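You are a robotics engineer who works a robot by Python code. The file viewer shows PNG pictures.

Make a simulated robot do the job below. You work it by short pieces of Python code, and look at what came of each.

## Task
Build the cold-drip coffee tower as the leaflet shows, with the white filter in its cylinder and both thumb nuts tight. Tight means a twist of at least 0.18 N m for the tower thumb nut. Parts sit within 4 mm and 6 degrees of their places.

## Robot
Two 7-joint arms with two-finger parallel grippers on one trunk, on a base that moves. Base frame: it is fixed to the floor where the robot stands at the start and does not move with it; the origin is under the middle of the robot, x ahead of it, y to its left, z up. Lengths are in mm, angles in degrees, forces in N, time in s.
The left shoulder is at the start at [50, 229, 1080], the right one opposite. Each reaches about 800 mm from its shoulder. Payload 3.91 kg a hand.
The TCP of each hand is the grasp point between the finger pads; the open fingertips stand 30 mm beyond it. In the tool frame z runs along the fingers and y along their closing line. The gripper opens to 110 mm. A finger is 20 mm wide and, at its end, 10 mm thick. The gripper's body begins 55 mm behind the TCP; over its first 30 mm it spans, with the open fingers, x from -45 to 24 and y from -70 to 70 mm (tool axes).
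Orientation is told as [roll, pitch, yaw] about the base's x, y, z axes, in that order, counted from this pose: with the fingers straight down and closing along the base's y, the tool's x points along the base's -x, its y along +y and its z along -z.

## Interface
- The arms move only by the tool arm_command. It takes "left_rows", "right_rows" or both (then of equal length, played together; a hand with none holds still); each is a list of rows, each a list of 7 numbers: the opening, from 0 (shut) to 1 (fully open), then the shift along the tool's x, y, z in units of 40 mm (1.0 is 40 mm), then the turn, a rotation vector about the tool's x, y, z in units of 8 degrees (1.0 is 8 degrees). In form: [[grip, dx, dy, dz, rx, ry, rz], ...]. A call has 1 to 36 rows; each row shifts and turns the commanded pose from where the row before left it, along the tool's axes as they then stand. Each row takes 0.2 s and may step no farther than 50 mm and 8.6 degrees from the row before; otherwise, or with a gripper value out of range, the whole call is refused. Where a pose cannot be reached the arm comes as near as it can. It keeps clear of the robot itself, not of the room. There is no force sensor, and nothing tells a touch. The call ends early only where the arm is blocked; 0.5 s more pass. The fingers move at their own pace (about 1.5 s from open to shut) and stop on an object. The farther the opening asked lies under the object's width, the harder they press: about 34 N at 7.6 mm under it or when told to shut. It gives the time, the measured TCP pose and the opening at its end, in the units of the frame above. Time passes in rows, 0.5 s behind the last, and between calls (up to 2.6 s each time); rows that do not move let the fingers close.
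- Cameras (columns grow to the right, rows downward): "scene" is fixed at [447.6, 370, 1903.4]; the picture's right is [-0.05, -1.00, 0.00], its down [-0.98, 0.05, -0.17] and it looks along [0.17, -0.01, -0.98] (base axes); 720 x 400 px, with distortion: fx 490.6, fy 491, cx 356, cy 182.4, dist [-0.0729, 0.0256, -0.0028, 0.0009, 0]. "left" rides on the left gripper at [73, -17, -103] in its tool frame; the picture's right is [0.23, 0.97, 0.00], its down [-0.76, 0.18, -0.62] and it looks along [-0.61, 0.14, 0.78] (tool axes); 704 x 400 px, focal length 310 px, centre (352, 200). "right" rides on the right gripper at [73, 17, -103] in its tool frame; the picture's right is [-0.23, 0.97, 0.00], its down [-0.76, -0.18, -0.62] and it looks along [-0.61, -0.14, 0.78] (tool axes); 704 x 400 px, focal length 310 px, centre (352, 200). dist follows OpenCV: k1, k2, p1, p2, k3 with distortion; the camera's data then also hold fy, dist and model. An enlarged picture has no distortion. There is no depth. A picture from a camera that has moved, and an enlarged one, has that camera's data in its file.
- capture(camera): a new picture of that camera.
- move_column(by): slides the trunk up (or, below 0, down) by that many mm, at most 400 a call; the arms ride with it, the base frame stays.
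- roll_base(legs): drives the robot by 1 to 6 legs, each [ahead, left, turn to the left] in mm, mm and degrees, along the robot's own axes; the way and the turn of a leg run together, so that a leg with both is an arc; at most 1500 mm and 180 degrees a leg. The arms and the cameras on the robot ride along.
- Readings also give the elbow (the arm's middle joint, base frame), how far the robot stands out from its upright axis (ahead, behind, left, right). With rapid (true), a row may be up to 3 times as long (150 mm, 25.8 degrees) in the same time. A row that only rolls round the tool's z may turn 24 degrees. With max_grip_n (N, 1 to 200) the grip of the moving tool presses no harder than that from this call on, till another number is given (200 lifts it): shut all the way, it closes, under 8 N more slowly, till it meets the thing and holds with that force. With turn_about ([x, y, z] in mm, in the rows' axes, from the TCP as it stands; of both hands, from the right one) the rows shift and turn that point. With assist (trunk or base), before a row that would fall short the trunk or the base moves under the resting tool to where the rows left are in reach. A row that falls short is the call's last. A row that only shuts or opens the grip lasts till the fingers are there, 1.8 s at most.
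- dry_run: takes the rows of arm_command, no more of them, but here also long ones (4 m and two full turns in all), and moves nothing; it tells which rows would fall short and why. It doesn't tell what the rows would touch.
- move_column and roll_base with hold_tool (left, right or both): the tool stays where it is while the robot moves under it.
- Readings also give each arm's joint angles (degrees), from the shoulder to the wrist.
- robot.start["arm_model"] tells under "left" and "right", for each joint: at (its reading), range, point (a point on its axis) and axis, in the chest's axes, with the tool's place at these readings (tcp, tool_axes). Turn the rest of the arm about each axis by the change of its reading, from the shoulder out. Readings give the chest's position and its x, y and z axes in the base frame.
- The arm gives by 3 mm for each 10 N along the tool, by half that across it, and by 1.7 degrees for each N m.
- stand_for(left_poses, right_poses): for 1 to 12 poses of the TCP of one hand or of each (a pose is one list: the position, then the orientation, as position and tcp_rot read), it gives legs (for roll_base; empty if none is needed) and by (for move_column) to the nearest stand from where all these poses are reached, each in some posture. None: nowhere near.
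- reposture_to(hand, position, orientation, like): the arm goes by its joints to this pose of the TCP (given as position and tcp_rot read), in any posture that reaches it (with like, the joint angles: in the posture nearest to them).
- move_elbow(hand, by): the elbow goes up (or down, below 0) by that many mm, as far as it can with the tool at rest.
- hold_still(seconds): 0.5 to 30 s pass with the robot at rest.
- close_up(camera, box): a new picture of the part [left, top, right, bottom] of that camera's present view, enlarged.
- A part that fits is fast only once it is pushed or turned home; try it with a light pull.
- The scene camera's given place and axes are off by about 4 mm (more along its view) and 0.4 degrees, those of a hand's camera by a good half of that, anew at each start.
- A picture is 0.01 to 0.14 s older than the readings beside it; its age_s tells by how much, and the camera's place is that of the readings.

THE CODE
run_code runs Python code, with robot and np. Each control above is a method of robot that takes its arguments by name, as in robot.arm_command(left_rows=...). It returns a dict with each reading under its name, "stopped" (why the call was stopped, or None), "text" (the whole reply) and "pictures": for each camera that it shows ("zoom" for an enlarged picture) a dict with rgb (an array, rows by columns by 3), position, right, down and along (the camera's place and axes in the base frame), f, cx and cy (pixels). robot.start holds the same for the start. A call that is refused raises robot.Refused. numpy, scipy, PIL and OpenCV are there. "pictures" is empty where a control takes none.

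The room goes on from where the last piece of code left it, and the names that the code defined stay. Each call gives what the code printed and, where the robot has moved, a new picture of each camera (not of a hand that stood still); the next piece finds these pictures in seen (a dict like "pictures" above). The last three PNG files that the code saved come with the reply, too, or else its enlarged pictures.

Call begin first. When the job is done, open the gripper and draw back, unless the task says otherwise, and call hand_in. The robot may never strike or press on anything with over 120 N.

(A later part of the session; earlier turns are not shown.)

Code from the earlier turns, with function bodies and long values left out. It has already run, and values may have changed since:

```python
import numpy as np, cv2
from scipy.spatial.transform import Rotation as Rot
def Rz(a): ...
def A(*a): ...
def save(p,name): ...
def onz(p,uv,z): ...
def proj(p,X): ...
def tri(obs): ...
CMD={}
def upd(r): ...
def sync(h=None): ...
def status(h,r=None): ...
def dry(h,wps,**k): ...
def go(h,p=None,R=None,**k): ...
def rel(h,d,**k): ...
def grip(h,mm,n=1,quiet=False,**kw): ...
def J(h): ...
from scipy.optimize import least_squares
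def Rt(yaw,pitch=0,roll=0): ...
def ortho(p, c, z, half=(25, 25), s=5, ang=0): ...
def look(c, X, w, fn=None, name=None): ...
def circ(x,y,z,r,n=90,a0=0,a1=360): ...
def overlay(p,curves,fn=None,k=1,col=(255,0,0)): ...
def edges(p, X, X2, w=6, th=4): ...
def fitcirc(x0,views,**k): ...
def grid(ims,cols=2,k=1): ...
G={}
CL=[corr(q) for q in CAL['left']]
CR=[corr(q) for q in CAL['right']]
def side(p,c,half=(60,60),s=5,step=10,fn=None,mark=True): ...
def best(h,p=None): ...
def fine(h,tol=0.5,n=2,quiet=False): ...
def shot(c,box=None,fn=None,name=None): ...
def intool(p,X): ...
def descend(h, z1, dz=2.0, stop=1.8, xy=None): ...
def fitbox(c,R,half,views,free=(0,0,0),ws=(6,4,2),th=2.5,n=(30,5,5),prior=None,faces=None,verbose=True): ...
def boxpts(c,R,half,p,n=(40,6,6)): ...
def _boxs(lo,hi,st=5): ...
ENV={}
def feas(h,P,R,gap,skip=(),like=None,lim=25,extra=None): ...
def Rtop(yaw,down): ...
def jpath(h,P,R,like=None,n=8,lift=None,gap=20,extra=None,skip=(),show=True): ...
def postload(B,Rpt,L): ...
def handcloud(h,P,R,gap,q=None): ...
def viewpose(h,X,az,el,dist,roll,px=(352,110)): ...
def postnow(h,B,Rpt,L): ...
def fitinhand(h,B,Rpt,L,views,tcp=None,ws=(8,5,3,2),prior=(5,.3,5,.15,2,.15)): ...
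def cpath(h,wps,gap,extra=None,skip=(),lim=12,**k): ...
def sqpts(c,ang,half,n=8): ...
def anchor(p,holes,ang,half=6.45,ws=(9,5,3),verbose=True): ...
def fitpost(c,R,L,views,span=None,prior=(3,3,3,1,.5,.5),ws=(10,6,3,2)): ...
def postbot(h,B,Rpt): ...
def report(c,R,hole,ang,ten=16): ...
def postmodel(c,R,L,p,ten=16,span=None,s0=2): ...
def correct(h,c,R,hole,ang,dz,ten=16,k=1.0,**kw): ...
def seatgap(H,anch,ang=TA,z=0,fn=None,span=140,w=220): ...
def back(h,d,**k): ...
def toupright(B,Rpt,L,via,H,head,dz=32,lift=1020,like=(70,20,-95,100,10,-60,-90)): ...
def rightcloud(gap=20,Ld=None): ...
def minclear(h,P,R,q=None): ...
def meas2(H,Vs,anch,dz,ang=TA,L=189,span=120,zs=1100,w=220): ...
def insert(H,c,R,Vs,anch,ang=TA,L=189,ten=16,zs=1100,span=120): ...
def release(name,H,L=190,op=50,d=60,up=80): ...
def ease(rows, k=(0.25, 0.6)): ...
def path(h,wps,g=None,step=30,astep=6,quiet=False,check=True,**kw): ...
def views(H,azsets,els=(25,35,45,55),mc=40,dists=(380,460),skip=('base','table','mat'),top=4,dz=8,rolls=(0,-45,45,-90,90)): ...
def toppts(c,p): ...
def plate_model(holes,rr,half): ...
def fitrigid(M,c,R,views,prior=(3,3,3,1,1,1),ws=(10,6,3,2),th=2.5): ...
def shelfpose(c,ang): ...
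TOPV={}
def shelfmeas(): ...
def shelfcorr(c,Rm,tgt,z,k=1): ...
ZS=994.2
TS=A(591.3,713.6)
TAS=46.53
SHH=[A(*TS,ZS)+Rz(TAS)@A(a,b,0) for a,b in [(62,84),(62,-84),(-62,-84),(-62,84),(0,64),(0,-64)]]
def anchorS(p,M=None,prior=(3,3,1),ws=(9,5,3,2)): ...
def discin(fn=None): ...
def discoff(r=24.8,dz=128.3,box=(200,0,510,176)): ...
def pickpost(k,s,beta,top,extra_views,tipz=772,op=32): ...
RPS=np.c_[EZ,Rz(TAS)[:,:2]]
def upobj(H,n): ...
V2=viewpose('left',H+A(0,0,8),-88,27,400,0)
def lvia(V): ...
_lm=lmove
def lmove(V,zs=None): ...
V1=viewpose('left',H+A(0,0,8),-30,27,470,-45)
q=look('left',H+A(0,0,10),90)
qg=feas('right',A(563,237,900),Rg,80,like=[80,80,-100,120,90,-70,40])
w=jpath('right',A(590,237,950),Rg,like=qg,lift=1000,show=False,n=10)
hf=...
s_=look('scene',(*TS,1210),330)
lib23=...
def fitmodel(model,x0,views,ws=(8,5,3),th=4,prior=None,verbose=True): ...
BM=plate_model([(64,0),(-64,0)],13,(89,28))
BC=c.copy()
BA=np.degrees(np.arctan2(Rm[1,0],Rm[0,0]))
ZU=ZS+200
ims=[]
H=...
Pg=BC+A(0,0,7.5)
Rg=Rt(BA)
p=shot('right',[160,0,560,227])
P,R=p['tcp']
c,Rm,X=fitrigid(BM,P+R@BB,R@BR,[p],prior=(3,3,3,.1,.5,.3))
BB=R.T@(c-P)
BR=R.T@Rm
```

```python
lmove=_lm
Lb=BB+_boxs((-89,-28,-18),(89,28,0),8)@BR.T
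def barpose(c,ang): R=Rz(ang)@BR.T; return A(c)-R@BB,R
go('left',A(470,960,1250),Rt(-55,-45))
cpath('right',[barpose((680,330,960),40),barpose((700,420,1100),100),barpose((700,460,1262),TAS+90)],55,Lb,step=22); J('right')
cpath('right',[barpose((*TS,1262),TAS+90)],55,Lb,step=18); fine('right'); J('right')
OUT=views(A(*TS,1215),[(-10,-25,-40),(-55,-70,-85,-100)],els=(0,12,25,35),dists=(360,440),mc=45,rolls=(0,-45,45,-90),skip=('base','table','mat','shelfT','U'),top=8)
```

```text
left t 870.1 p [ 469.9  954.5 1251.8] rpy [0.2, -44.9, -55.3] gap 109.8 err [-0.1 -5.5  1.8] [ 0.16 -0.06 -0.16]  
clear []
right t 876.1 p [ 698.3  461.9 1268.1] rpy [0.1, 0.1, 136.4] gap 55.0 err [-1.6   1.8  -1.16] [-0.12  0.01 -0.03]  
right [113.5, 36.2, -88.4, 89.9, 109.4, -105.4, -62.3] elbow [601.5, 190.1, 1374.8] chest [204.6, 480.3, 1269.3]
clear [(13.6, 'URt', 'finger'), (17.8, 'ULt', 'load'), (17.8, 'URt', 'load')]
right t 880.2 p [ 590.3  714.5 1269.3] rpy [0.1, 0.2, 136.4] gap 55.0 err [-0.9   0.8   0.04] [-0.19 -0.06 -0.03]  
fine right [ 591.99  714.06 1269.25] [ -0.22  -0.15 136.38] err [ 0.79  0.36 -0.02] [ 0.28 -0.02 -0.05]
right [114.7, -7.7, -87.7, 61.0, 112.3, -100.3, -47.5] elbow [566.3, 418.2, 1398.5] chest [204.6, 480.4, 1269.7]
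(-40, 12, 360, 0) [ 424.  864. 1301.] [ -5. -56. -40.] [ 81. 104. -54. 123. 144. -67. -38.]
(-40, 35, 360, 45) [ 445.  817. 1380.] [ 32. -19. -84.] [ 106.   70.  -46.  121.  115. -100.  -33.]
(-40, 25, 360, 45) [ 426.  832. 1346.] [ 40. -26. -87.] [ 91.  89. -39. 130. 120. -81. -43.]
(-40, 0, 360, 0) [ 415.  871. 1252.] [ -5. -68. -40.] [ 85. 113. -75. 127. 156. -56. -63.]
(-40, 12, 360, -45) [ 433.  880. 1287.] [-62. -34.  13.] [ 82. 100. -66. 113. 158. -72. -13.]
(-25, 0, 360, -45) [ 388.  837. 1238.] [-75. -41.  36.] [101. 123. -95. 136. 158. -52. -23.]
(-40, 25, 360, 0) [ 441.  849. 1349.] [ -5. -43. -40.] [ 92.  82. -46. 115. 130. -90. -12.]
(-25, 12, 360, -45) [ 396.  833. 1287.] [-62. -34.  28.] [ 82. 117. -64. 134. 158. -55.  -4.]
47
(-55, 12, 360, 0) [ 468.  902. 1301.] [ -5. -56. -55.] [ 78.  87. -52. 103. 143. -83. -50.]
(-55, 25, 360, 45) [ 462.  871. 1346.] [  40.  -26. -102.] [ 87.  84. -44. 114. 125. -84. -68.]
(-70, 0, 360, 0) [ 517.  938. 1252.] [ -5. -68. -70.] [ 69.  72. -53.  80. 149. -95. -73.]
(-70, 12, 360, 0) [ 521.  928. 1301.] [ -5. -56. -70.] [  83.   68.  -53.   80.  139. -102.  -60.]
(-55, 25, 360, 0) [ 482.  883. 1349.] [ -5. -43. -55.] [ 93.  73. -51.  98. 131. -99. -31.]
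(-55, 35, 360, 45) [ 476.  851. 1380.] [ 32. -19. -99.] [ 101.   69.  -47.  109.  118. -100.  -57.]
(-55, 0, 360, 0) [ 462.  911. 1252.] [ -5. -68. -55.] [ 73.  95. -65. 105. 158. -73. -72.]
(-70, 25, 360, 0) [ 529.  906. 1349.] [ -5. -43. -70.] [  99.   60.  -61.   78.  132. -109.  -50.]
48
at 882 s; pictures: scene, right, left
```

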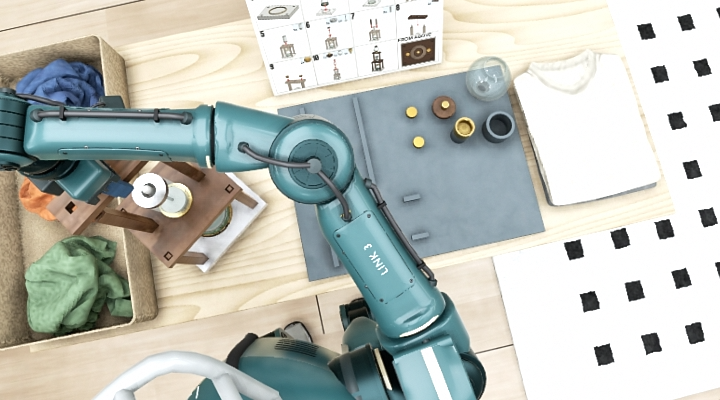

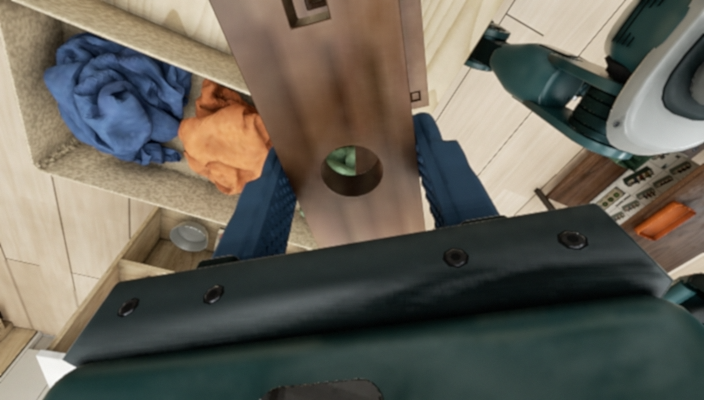

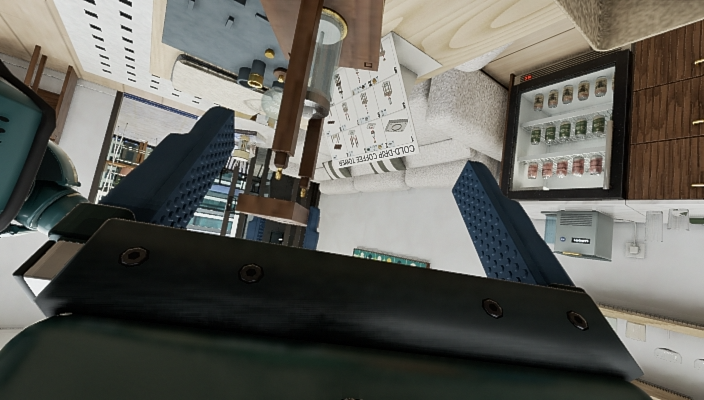

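```python
cpath('left',[viewpose('left',A(*TS,1215),-47,14,380,0)],110)
go('right',*barpose((*TS,1247),TAS+90),step=5); fine('right')
def barmeas():
    P,R=best('right'); c0,R0s=P+R@BB,R@BR; print('by arm',c0,Rot.from_matrix(R0s).as_euler('xyz',degrees=True))
    s_=look('scene',c0,260); q=look('left',c0-A(0,0,30),240); p=shot('right',[250,0,370,68])
    c,Rm,X=fitrigid(BM,c0,R0s,[s_],prior=(3,3,.1,.02,.02,.15))
    # left picture: anchored on the two posts
    Xs=[];Ts=[]
    for H in SHH[4:]:
        a,b=postmodel(H,RPS,200,q,ten=0,span=200,s0=140); m=a[:,0]>100; Xs.append(H+a[m]@RPS.T); Ts.append(H+b[m]@RPS.T)
    q=anchorS(q,(np.vstack(Xs),np.vstack(Ts)),prior=(2,2,.1))
    c2,R2,hf=fitbox(c0-A(0,0,9),R0s,A(89,28,9),[q],n=(14,10,5),ws=(10,6,3,2),prior=[.1,3,3,.05,.05,.3,1,1,1]); print('left: bar centre',c2+A(0,0,9),'across',(c2[:2]-TS)@Rz(TAS)[:2,0])
    print('scene: along, across',(c[:2]-TS)@Rz(TAS+90)[:2,0],(c[:2]-TS)@Rz(TAS)[:2,0])
    im=ortho(p,SHH[5],ZU+30,(25,25),8,TAS)[0]; cv2.circle(im,(200,200),24,(255,0,0),1)
    save(grid([overlay(s_,[X]),overlay(q,[boxpts(c2,R2,hf,q),np.vstack(Xs)]),im]),'a.png'); return c,Rm,c2
c,Rm,c2=barmeas()
```

```text
clear []
left t 883.7 p [ 431.1  887.  1308.4] rpy [-5.2, -54.4, -47.0] gap 109.8 err [-0.85 -8.28  3.08] [-0.06 -0.16  0.1 ]  
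right t 884.7 p [ 592.   712.4 1252.5] rpy [-0.2, -0.2, 136.3] gap 55.0 err [ 0.8  -1.3  -1.76] [ 0.3   0.02 -0.13]  
fine right [ 591.34  712.94 1254.94] [ -0.04  -0.01 136.68] err [ 0.14 -0.76  0.68] [ 0.05 -0.    0.25]
by arm [ 591.44  712.84 1247.67] [ -0.04  -0.03 136.78]
[-0.53  1.65  0.   -0.   -0.    0.03] n [93] med 0.27 inl 0.85
c [ 590.91  714.49 1247.68] rpy [ -0.04  -0.03 136.81]
[-0.15 -0.3   0.  ] n [61] med 0.25 inl 0.92
[ 0.   -0.64  0.07  0.    0.03 -0.16  0.    0.    0.  ] n [68] med 0.28 inl 0.71
left: bar centre [ 591.88  713.31 1247.75] across 0.18921875824987358
scene: along, across 0.8963132137277489 0.3756242128248769
at 887 s; pictures: scene, right, left, a.png
```

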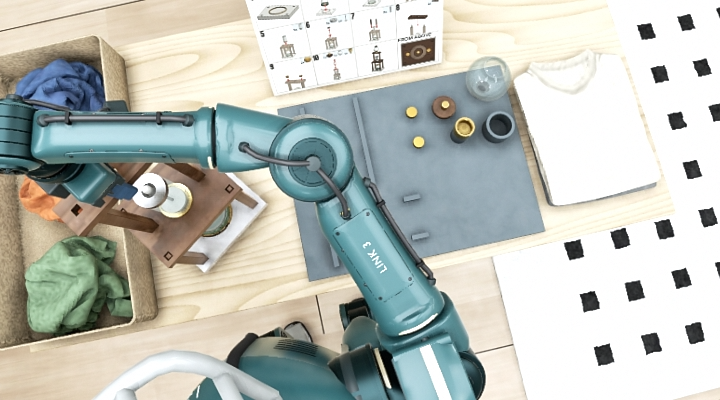

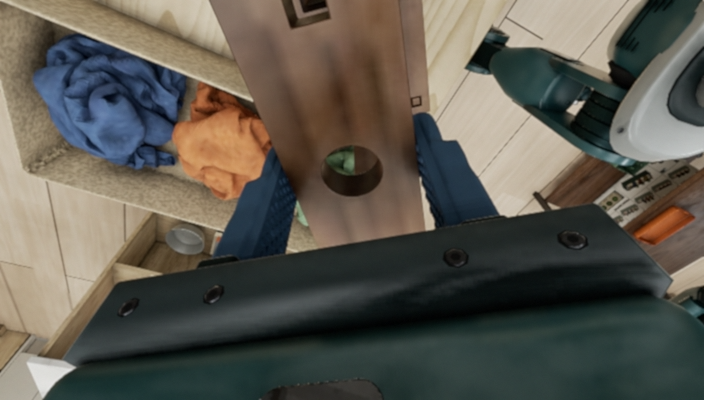

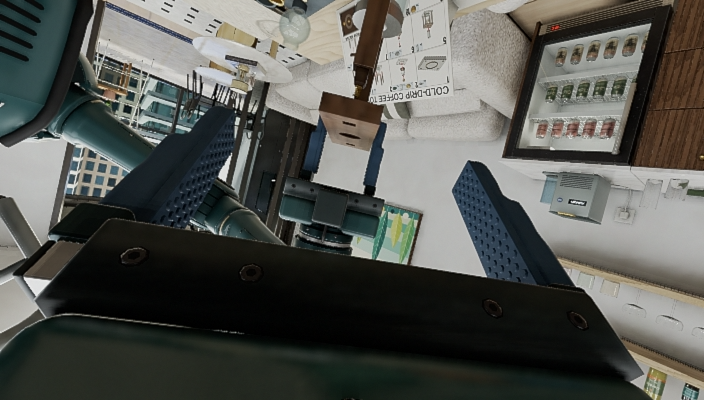

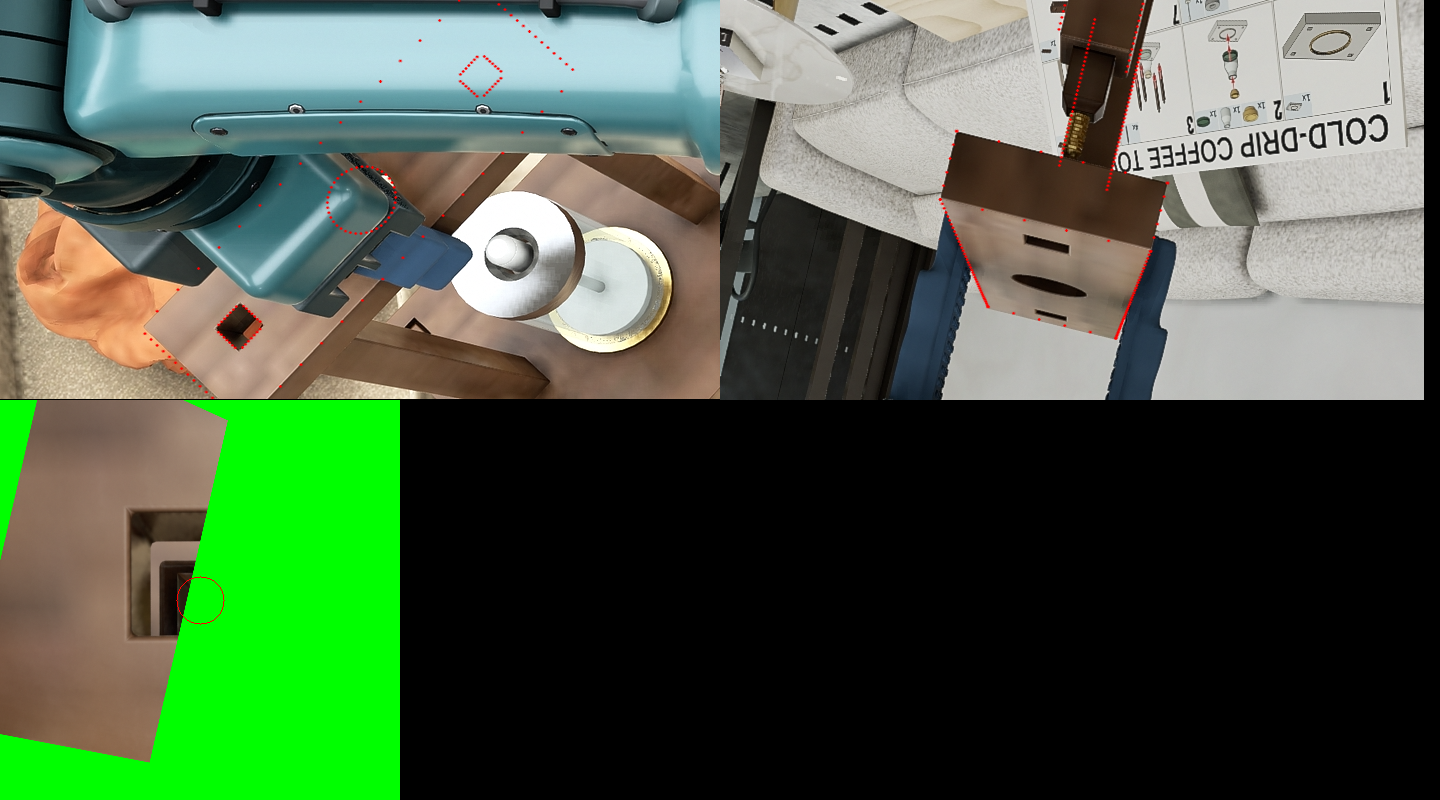

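```python
sync('left')
rel('right',(0.1,-0.4,-2),quiet=True); z0=CMD['right'][0][2]
lag=descend('right',z0-37,dz=3,stop=2.6); print('down',z0-CMD['right'][0][2],lag)
c,Rm,c2=barmeas()
```

```text
z 1249.3 err [0.41 1.53 0.57] fk [-0.36  0.05 -0.52] [-0.01  0.11  0.26] 55.0 
z 1246.3 err [ 0.4  -0.22  2.45] fk [-0.45 -0.67  0.1 ] [0.07 0.09 0.3 ] 55.0 
z 1243.3 err [0.27 0.34 1.38] fk [-0.53 -0.2  -0.41] [-0.02  0.04  0.26] 55.0 
z 1240.3 err [-0.58  0.64  1.47] fk [-0.29 -0.36  0.47] [0.03 0.06 0.29] 55.0 
z 1237.3 err [-0.32  0.48  1.39] fk [-0.71 -0.38 -0.13] [-0.03  0.07  0.31] 55.0 
z 1234.3 err [0.83 0.45 1.57] fk [ 0.62 -0.63 -0.26] [-0.06  0.07  0.29] 55.0 
z 1231.3 err [0.26 1.07 1.47] fk [0.34 0.45 0.27] [0.02 0.1  0.23] 55.0 
z 1228.3 err [-0.34 -0.21  0.44] fk [ 0.55 -0.08  0.32] [-0.09  0.04  0.3 ] 55.0 
z 1225.3 err [-0.65  1.09  0.76] fk [-1.36  0.3   0.62] [ 0.03 -0.04  0.3 ] 55.0 
z 1222.3 err [-0.86  1.22  1.07] fk [-0.13  0.23  0.52] [-0.05  0.07  0.25] 55.0 
z 1219.3 err [-0.94  0.85 -0.34] fk [-0.91  0.49  0.5 ] [0.01 0.04 0.17] 55.0 
z 1216.3 err [-0.56 -0.05  2.51] fk [-0.84 -0.22  2.14] [0.28 0.23 0.28] 55.0 
z 1215.3 err [-0.59 -0.03  3.51] fk [-0.84 -0.22  3.14] [0.28 0.22 0.26] 55.0 
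down 37.0 3.5104503763423054
by arm [ 590.78  713.2  1211.51] [ -0.05  -0.36 136.79]
[ 0.34  0.63 -0.    0.    0.   -0.03] n [94] med 0.32 inl 0.84
c [ 591.12  713.83 1211.51] rpy [ -0.05  -0.36 136.76]
[-0.23 -0.27 -0.  ] n [59] med 0.28 inl 0.85
[-0.01 -0.44  0.78 -0.    0.01 -0.16  0.    0.    0.  ] n [68] med 0.28 inl 0.79
left: bar centre [ 591.09  713.52 1212.29] across -0.2019829095745325
scene: along, across 0.2937564218014176 0.043249584255171426
at 895 s; pictures: scene, right, a.png
```

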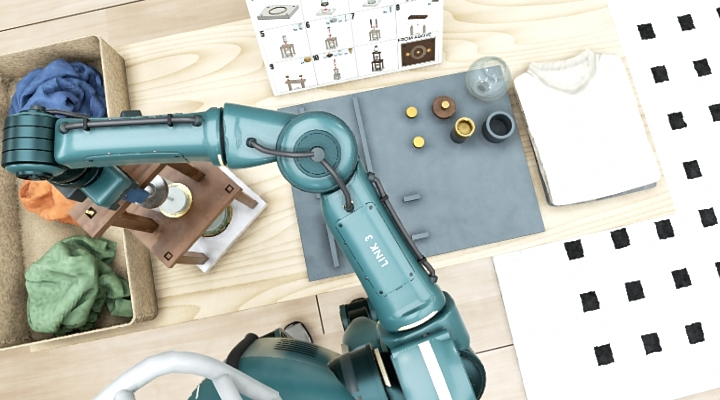

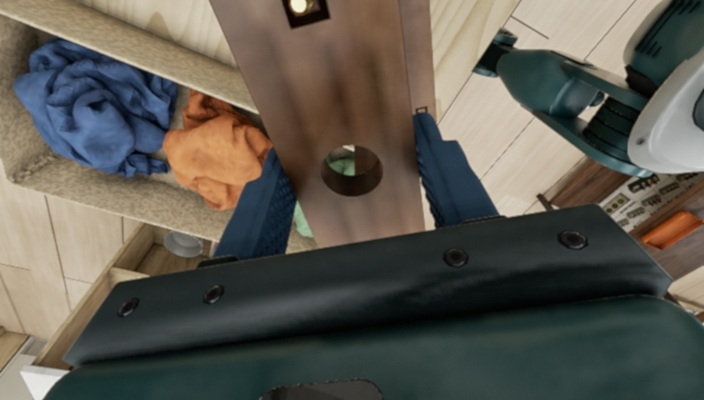

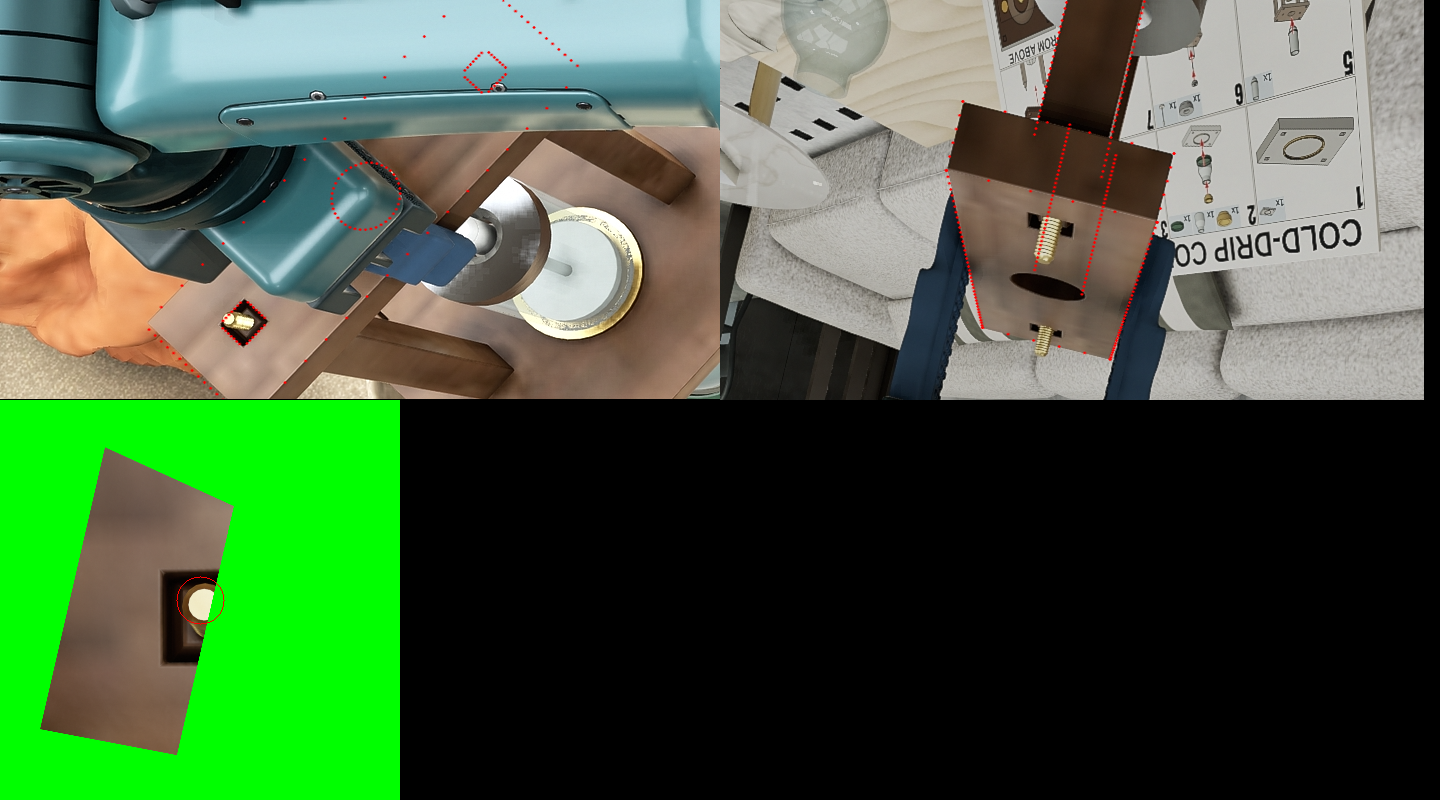

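```python
print(status('right'))
rel('right',(0,0,3)); grip('right',76); rel('right',(0,0,50),step=10)
ENV['barT']=('box',A(*TS,1203),Rz(TAS+90),A(89,28,9))
print(status('right'))
print(ENV.keys())
import inspect
```

```text
right t 895.2 p [ 590.7  713.2 1219.6] rpy [0.0, -0.4, 136.7] gap 55.0 err [-0.6  -0.1   4.34] [0.29 0.31 0.27]  
None
right t 895.6 p [ 590.9  713.4 1219.6] rpy [0.0, -0.3, 136.6] gap 55.0 err [-0.4   0.1   1.34] [0.22 0.23 0.17]  
right t 896.4 p [ 590.5  713.5 1219.7] rpy [-0.4, 0.0, 136.8] gap 76.1 err [-0.8   0.2   1.44] [ 0.31 -0.26  0.37]  
right t 897.8 p [ 591.3  713.7 1268.3] rpy [-0.4, 0.0, 136.8] gap 76.1 err [-0.    0.4   0.04] [ 0.31 -0.26  0.37]  
right t 897.8 p [ 591.3  713.7 1268.3] rpy [-0.4, 0.0, 136.8] gap 76.1 err [-0.    0.4   0.04] [ 0.31 -0.26  0.37]  
None
dict_keys(['table', 'mat', 'basket', 'leaflet', 'shirt', 'railL', 'railR', 'base', 'carafe', 'carafe1', 'carafe2', 'valve', 'cylinder', 'globe', 'globe1', 'lid', 'lid1', 'nut1', 'nut2', 'T3', 'T3t', 'T0', 'T0t', 'T2', 'T2t', 'T1', 'T1t', 'shelfT', 'cylT', 'knobT', 'UL', 'ULt', 'UR', 'URt', 'barT'])
at 898 s; pictures: scene, right
```

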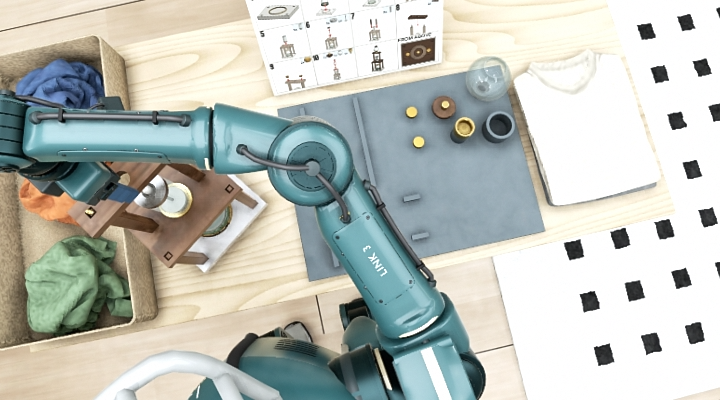

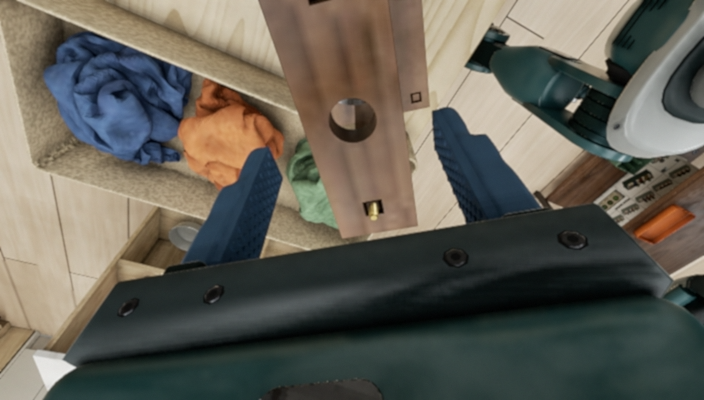

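```python
pL=shot('left',fn='/tmp/a.png')
pR=look('right',A(*SHH[4][:2],1215),80,fn='/tmp/b.png')
pL2=look('left',A(*SHH[4][:2],1215),80,fn='/tmp/c.png')
print(pL.keys())
print(SHH)
```

```text
dict_keys(['position', 'right', 'down', 'along', 'f', 'cx', 'cy', 'age_s', 'rgb', 'cam', 'tcp'])
[array([572.99, 816.39, 994.2 ]), array([694.92, 700.81, 994.2 ]), array([609.61, 610.81, 994.2 ]), array([487.68, 726.39, 994.2 ]), array([544.85, 757.63, 994.2 ]), array([637.75, 669.57, 994.2 ])]
at 898 s; pictures: a.png, b.png, c.png
```

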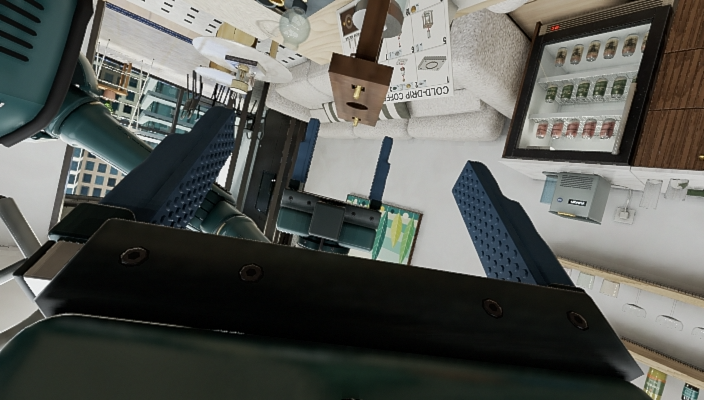

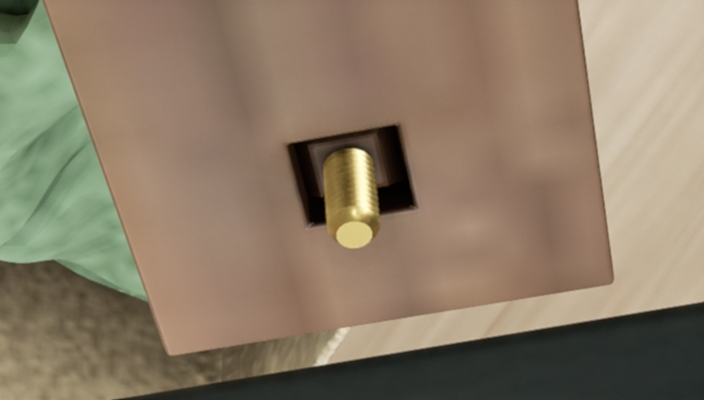

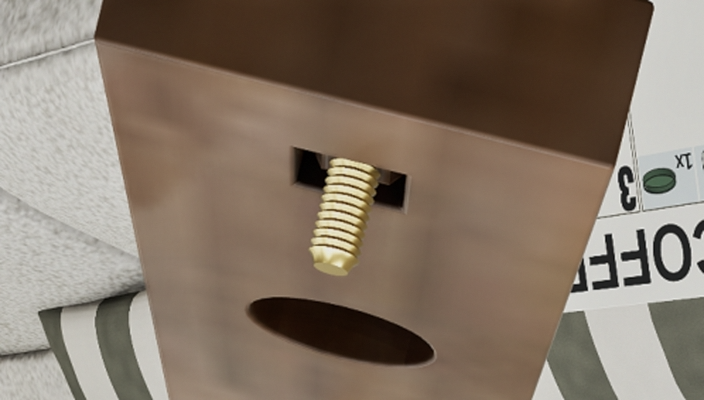

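```python
X4=A(*SHH[4][:2],1224); X5=A(*SHH[5][:2],1224)
print(proj(pL,X5), proj(shot('right'),X5))
s1=look('right',X4,50); s2=look('left',X4,50); s3=look('left',X5,60)
ims=[]
from PIL import Image
def mk(p,X):
    return overlay(p,[circ(X[0],X[1],X[2],2.2),circ(X[0],X[1],1212,3)])
o=[mk(s1,X4),mk(s2,X4),mk(s3,X5)]
print(type(o[0]))
grid(o,cols=2) if False else None
for i,im in enumerate(o):
    (im if isinstance(im,Image.Image) else Image.fromarray(im)).save(f'/tmp/o{i}.png')
print(s1['position'],s2['position'])
```

```text
[354.71 127.28] [315.79 -13.03]
<class 'numpy.ndarray'>
[ 631.84  652.78 1372.15] [ 338.66  978.57 1308.9 ]
at 898 s; pictures: o0.png, o1.png, o2.png
```

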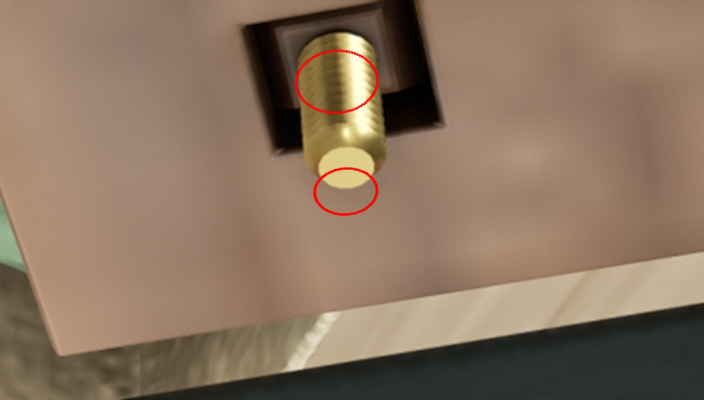

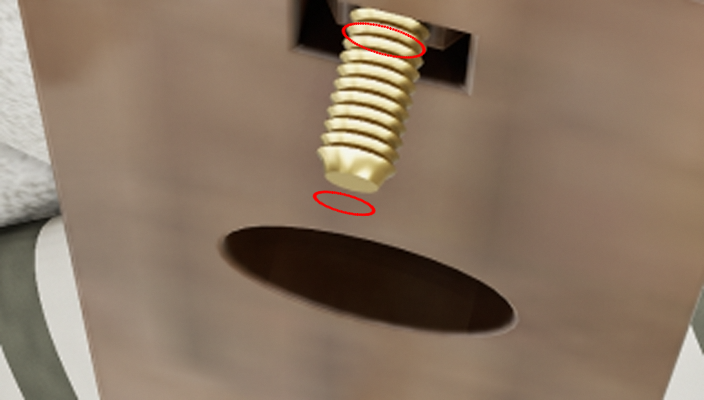

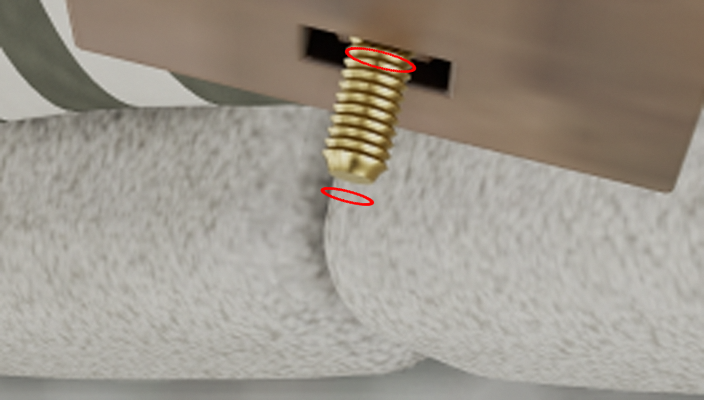

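```python
print(tri([(s1,(346.5,167.5)),(s2,(351,181))]))
print(onz(s1,(346.5,167.5),1222.2))
# move the right hand along the bar to view the right stud
u=A(np.cos(np.radians(136.53)),np.sin(np.radians(136.53)),0)
P=CMD['right'][0] if isinstance(CMD['right'],(tuple,list)) else None
print(CMD['right'])
cpath('right',[(A(*TS,1275)-u*100,Rt(136.5,0,0))],76)
t1=look('right',A(*SHH[5][:2],1222),50,fn='/tmp/a.png')
t2=shot('right',fn='/tmp/b.png')
```

```text
(array([ 545.21,  757.15, 1222.14]), [0.16, 0.16])
[ 545.13  757.   1222.2 ]
(array([ 591.3 ,  713.3 , 1268.26]), array([[ 0.72, -0.69,  0.  ],
       [-0.69, -0.72, -0.  ],
       [ 0.  ,  0.  , -1.  ]]))
clear [(29.8, 'barT', 'finger')]
right t 899.5 p [ 664.1  645.  1276.2] rpy [-0.4, 0.0, 136.8] gap 76.1 err [0.23 0.2  1.2 ] [ 0.29 -0.27  0.3 ]
at 899 s; pictures: scene, right, a.png, b.png
```

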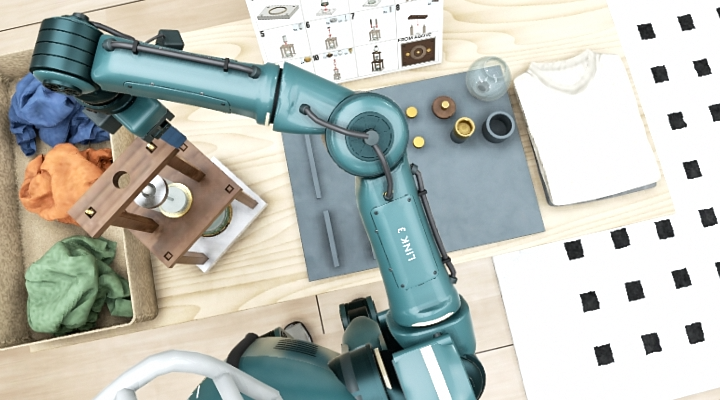

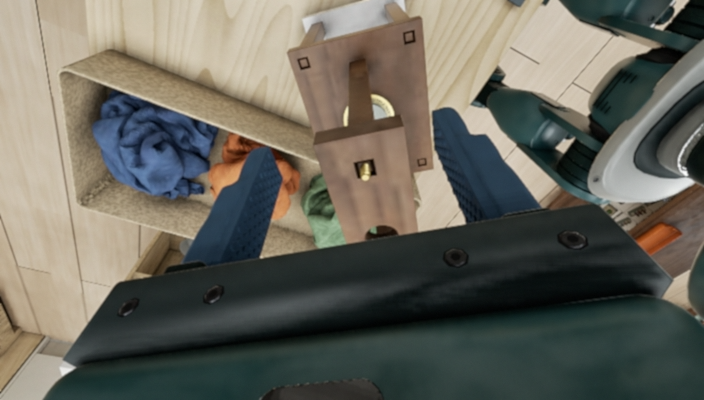

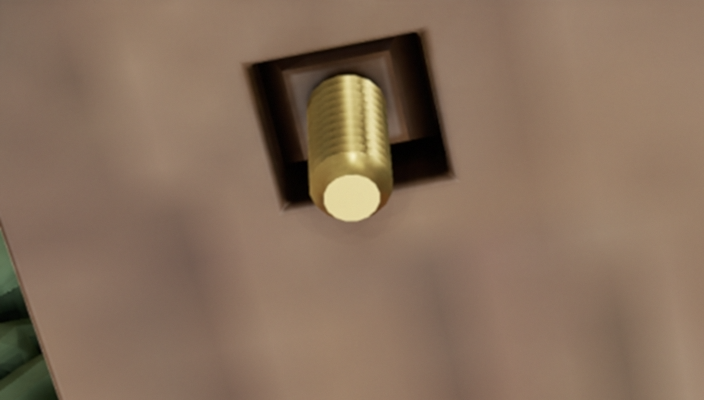

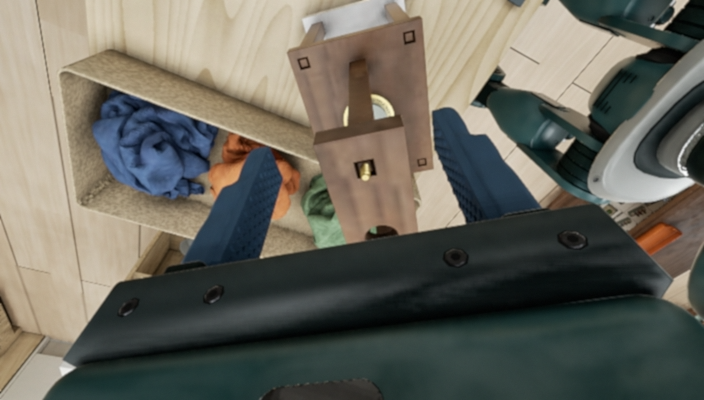

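```python
print(tri([(t1,(351.5,198)),(s3,(352,179))]))
print(onz(t1,(351.5,198),1222.2))
ST4=A(545.15,757.1,1222.2)
print(G['nut1'],G['nut2'])
print(J('right'))
for yaw in (0,25,60,90):
  for P in (A(737.8,219.8,900),A(737.8,219.8,808),A(811.2,231.9,808)):
    print(yaw,P,feas('right',P,Rt(yaw,0,0),40,skip=('nut1','nut2','mat','table')))
```

```text
(array([ 638.04,  669.25, 1222.36]), [0.04, 0.04])
[ 637.94  669.31 1222.2 ]
[737.79 219.77 787.95  12.58] [811.18 231.9  788.79  12.54]
right [113.9, 4.0, -89.1, 63.9, 110.4, -102.4, -56.9] elbow [594.0, 360.5, 1394.2] chest [205.3, 481.1, 1266.9]
None
right [737.8 219.8 900. ] q [  81.   67. -111.   91.   85.  -61.   44.] e 0.0 []
0 [737.8 219.8 900. ] [  81.21   66.88 -111.43   91.14   85.42  -60.63   43.68]
right [737.8 219.8 808. ] q [  69.   58. -112.   78.   86.  -49.   41.] e 0.0 []
0 [737.8 219.8 808. ] [  69.08   58.2  -112.     78.21   85.82  -48.98   41.37]
right [811.2 231.9 808. ] q [  69.   46. -111.   55.   99.  -52.   26.] e 0.0 [(19.0, 'lid', 'finger')]
0 [811.2 231.9 808. ] [  69.22   45.6  -111.05   54.72   99.31  -52.37   26.3 ]
right [737.8 219.8 900. ] q [  82.   67. -112.   91.   86.  -60.   19.] e 0.0 []
25 [737.8 219.8 900. ] [  81.61   66.81 -111.97   91.14   85.58  -60.45   18.7 ]
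right [737.8 219.8 808. ] q [  70.   58. -113.   78.   86.  -49.   16.] e 0.0 []
25 [737.8 219.8 808. ] [  69.53   58.1  -112.7    78.21   86.12  -48.72   16.4 ]
right [811.2 231.9 808. ] q [  69.   46. -110.   55.   98.  -53.    1.] e 0.0 [(17.8, 'lid', 'finger')]
25 [811.2 231.9 808. ] [  68.6    45.76 -109.68   54.72   98.34  -52.85    1.4 ]
right [737.8 219.8 900. ] q [  82.   67. -113.   91.   86.  -60.  -16.] e 0.0 []
60 [737.8 219.8 900. ] [  82.14   66.73 -112.68   91.15   85.78  -60.22  -16.27]
right [737.8 219.8 808. ] q [  70.   58. -114.   78.   86.  -48.  -19.] e 0.0 []
60 [737.8 219.8 808. ] [  70.06   57.97 -113.55   78.21   86.47  -48.4   -18.56]
right [811.2 231.9 808. ] q [  68.   46. -108.   55.   97.  -53.  -34.] e 0.0 []
60 [811.2 231.9 808. ] [  67.91   45.92 -108.2    54.73   97.3   -53.36  -33.51]
right [737.8 219.8 900. ] q [  83.   67. -113.   91.   86.  -60.  -46.] e 0.0 []
90 [737.8 219.8 900. ] [  82.55   66.66 -113.24   91.15   85.94  -60.04  -46.24]
right [737.8 219.8 808. ] q [  70.   58. -114.   78.   87.  -48.  -49.] e 0.0 []
90 [737.8 219.8 808. ] [  70.46   57.88 -114.17   78.22   86.73  -48.16  -48.53]
right [811.2 231.9 808. ] q [  67.   46. -107.   55.   97.  -54.  -63.] e 0.0 []
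90 [811.2 231.9 808. ] [  67.45   46.03 -107.21   54.74   96.6   -53.71  -63.44]
at 899 s; pictures: none, as the robot has not moved
```

```python
ST5=A(637.98,669.28,1222.3)
cpath('right',[(A(690,520,1270),Rt(110,0,0)),(A(700,330,1050),Rt(50,0,0)),(A(700,215,900),Rt(10,-10,0))],76)
print(feas('right',A(715,205,835),Rt(5,-28,0),76))
```

```text
clear []
right t 904.7 p [700.8 215.5 900.2] rpy [-0.2, -10.2, 10.1] gap 76.1 err [0.8 0.5 0.2] [-0.16 -0.23  0.06]  
right [715. 205. 835.] q [  64.   73. -113.  103.   27.  -36.   84.] e 0.0 [(18.2, 'valve', 'finger'), (24.6, 'nut1', 'finger')]
[  64.32   73.32 -113.12  102.89   26.67  -35.63   84.06]
at 905 s; pictures: scene, right
```

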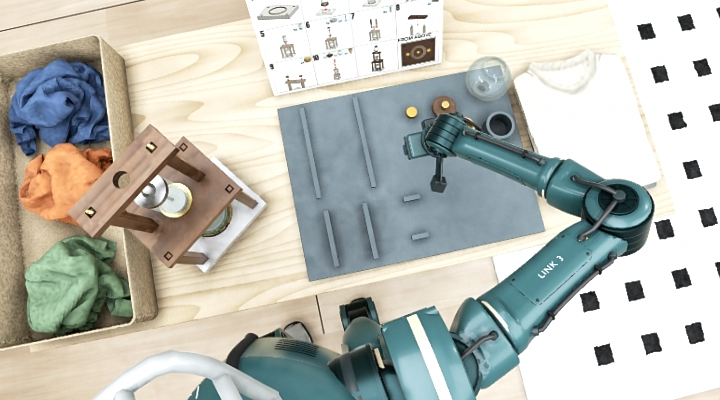

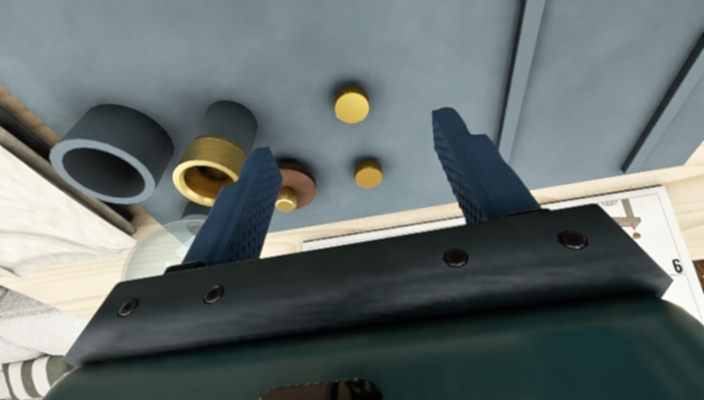

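```python
N1a=look('right',A(737.8,219.8,780),60); N2a=look('right',A(811.2,231.9,780),60)
cpath('right',[(A(660,225,830),Rt(5,-36,0))],76,lim=10)
N1b=look('right',A(737.8,219.8,780),60,fn='/tmp/a.png'); N2b=look('right',A(811.2,231.9,780),60,fn='/tmp/b.png')
Nall=shot('right')
print(N1b['position'])
```

```text
clear []
right t 906.5 p [661.3 225.  829.8] rpy [0.1, -36.2, 4.8] gap 76.1 err [ 1.3  0.  -0.2] [ 0.1  -0.19 -0.14]  
[540.33 231.56 871.22]
at 906 s; pictures: scene, right, a.png, b.png
```

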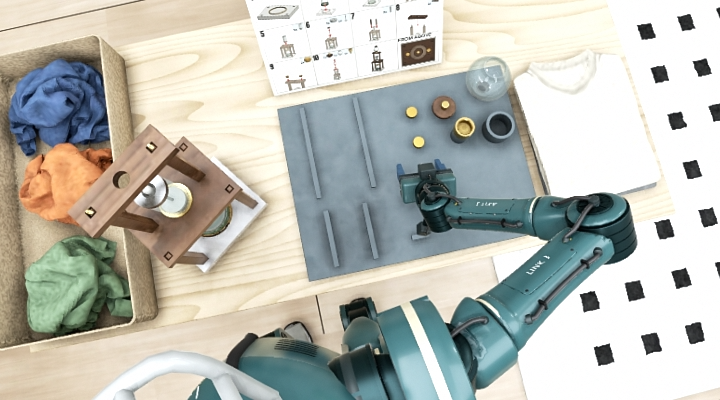

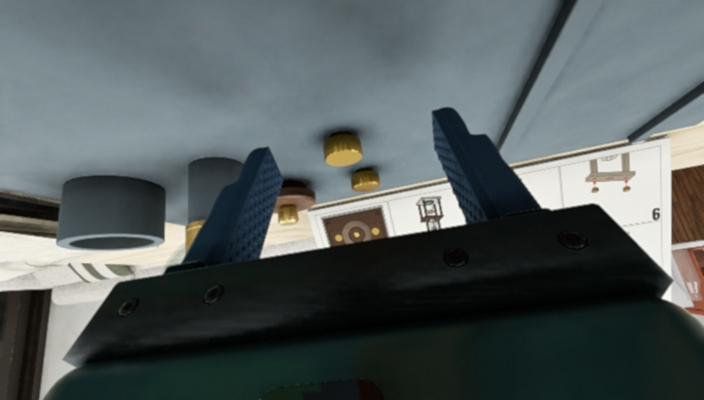

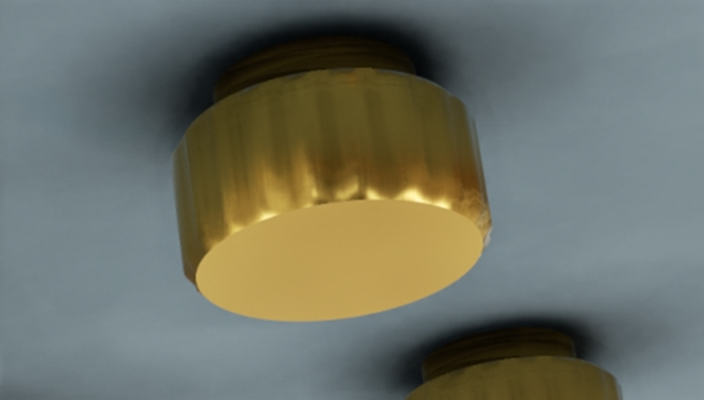

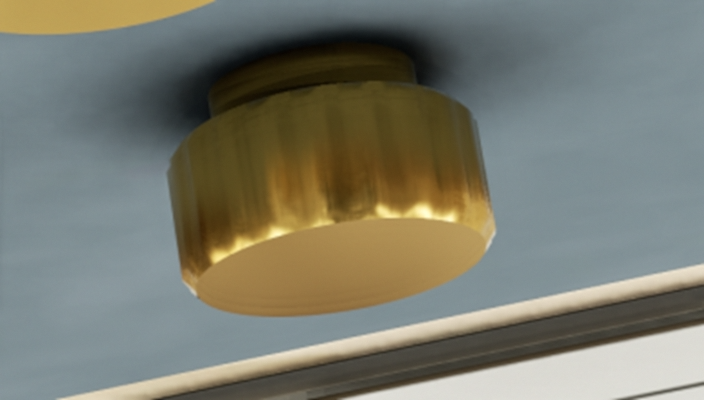

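```python
n1=fitcirc([737.8,219.8,788,12],[N1a,N1b]); n2=fitcirc([811.2,231.9,788,12],[N2a,N2b])
print(n1,n2)
n1=np.array(n1[0] if isinstance(n1,tuple) else n1); n2=np.array(n2[0] if isinstance(n2,tuple) else n2)
x,y,z,r=n1
overlay(N1b,[circ(x,y,z,r),circ(x,y,z-1,13),circ(x,y,z-13,13),circ(x,y,z-19,9)],fn='/tmp/a.png')
overlay(N1a,[circ(x,y,z,r),circ(x,y,z-1,13),circ(x,y,z-13,13),circ(x,y,z-19,9)],fn='/tmp/b.png')
side(N1b,A(x,y,780),half=(25,20),s=14,step=5,fn='/tmp/c.png')
```

```text
[738.19 218.55 786.4   12.47] n [90, 8] med 0.09 inl 0.95
[809.65 230.26 788.68  12.31] n [89, 16] med 0.11 inl 0.9
[738.19 218.55 786.4   12.47] [809.65 230.26 788.68  12.31]
at 906 s; pictures: a.png, b.png, c.png
```

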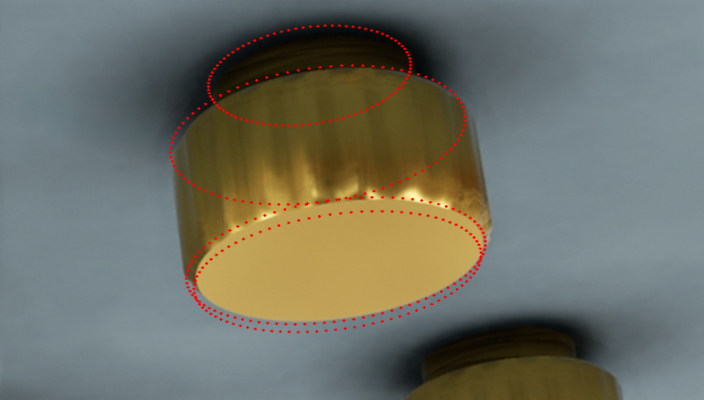

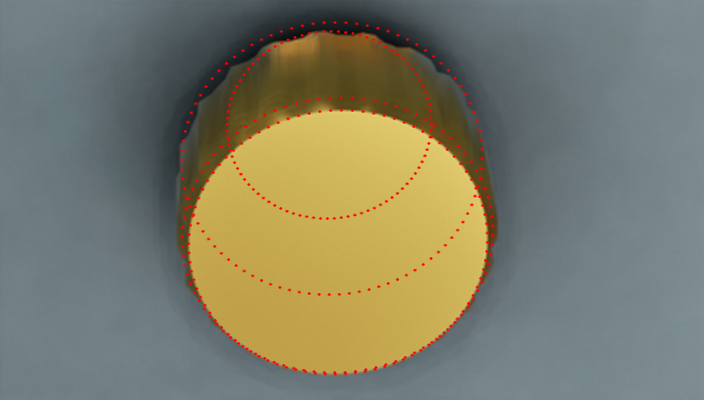

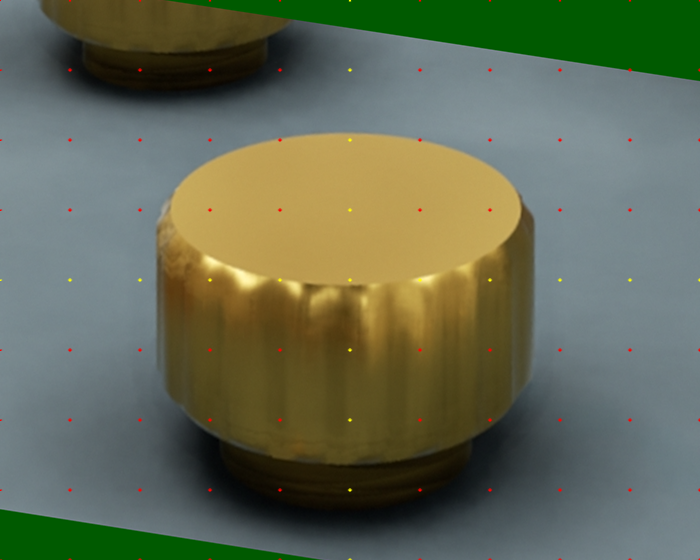

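```python
cpath('right',[(A(700,222,860),Rt(15,-15,0)),(A(738,219,835),Rt(20,0,0))],76,skip=('nut1',),lim=8)
grip('right',46)
fine('right')
N1c=look('right',A(738,219,785),60)
f=fitcirc([738.2,218.6,786.7,12.45],[N1c],prior=(3,3,0.05,0.3)); print(f)
overlay(N1c,[circ(*f)],fn='/tmp/a.png')
print(fitcirc([738.2,218.6,786.7,12.45],[N1c,N1a]))
print(intool(N1c,A(*f[:3])))
```

```text
clear [(24.5, 'valve', 'finger')]
right t 908.6 p [737.9 219.7 833.9] rpy [0.1, -0.1, 20.3] gap 76.1 err [-0.1  0.7 -1.1] [ 0.13 -0.06  0.3 ]  
right t 909.4 p [737.8 219.7 833.9] rpy [0.1, -0.1, 20.3] gap 46.0 err [-0.2  0.7 -1.1] [ 0.13 -0.06  0.3 ]  
fine right [738.2  219.17 835.4 ] [ 0.02 -0.23 19.65] err [0.2  0.17 0.4 ] [ 0.1  -0.2  -0.35]
[738.36 219.71 786.7   12.5 ] n [90] med 0.17 inl 1.0
[738.36 219.71 786.7   12.5 ]
[737.68 218.55 787.21  12.42] n [31, 90] med 0.25 inl 0.85
[737.68 218.55 787.21  12.42]
[-0.14  0.43 48.7 ]
at 911 s; pictures: scene, right, a.png
```

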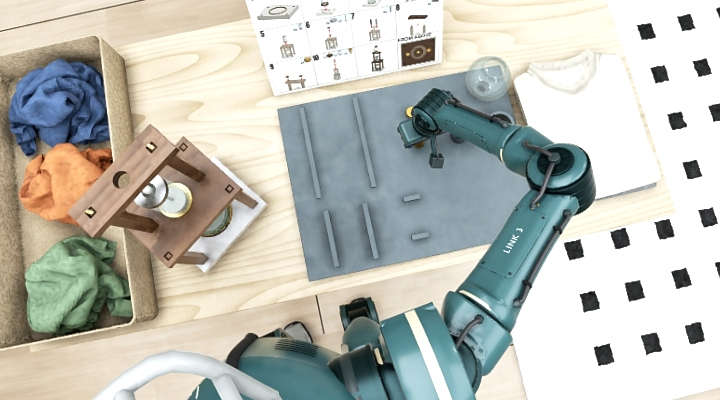

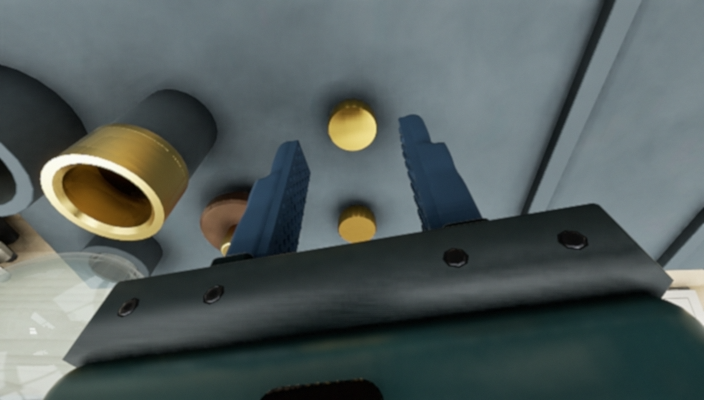

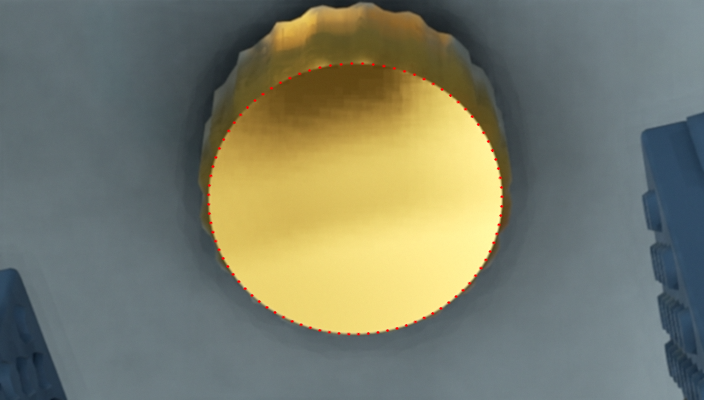

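```python
go('right',A(738.2,219.5,803),Rt(20,0,0),step=10)
fine('right')
p=look('right',A(738,219,785),60)
f=fitcirc([738.3,219.6,786.7,12.45],[p],prior=(3,3,0.05,0.3)); print(f, intool(p,A(*f[:3])))
overlay(p,[circ(*f)],fn='/tmp/a.png')
```

```text
right t 912.2 p [740.2 217.5 802.7] rpy [0.1, -0.1, 19.7] gap 46.0 err [ 2.  -2.  -0.3] [ 0.13 -0.06 -0.3 ]  
fine right [737.9  219.55 803.68] [ 0.05  0.18 20.04] err [-0.3   0.05  0.68] [-0.01  0.19  0.04]
[738.35 219.56 786.7   12.48] n [90] med 0.22 inl 1.0
[738.35 219.56 786.7   12.48] [-0.47 -0.16 16.98]
at 914 s; pictures: scene, right, a.png
```

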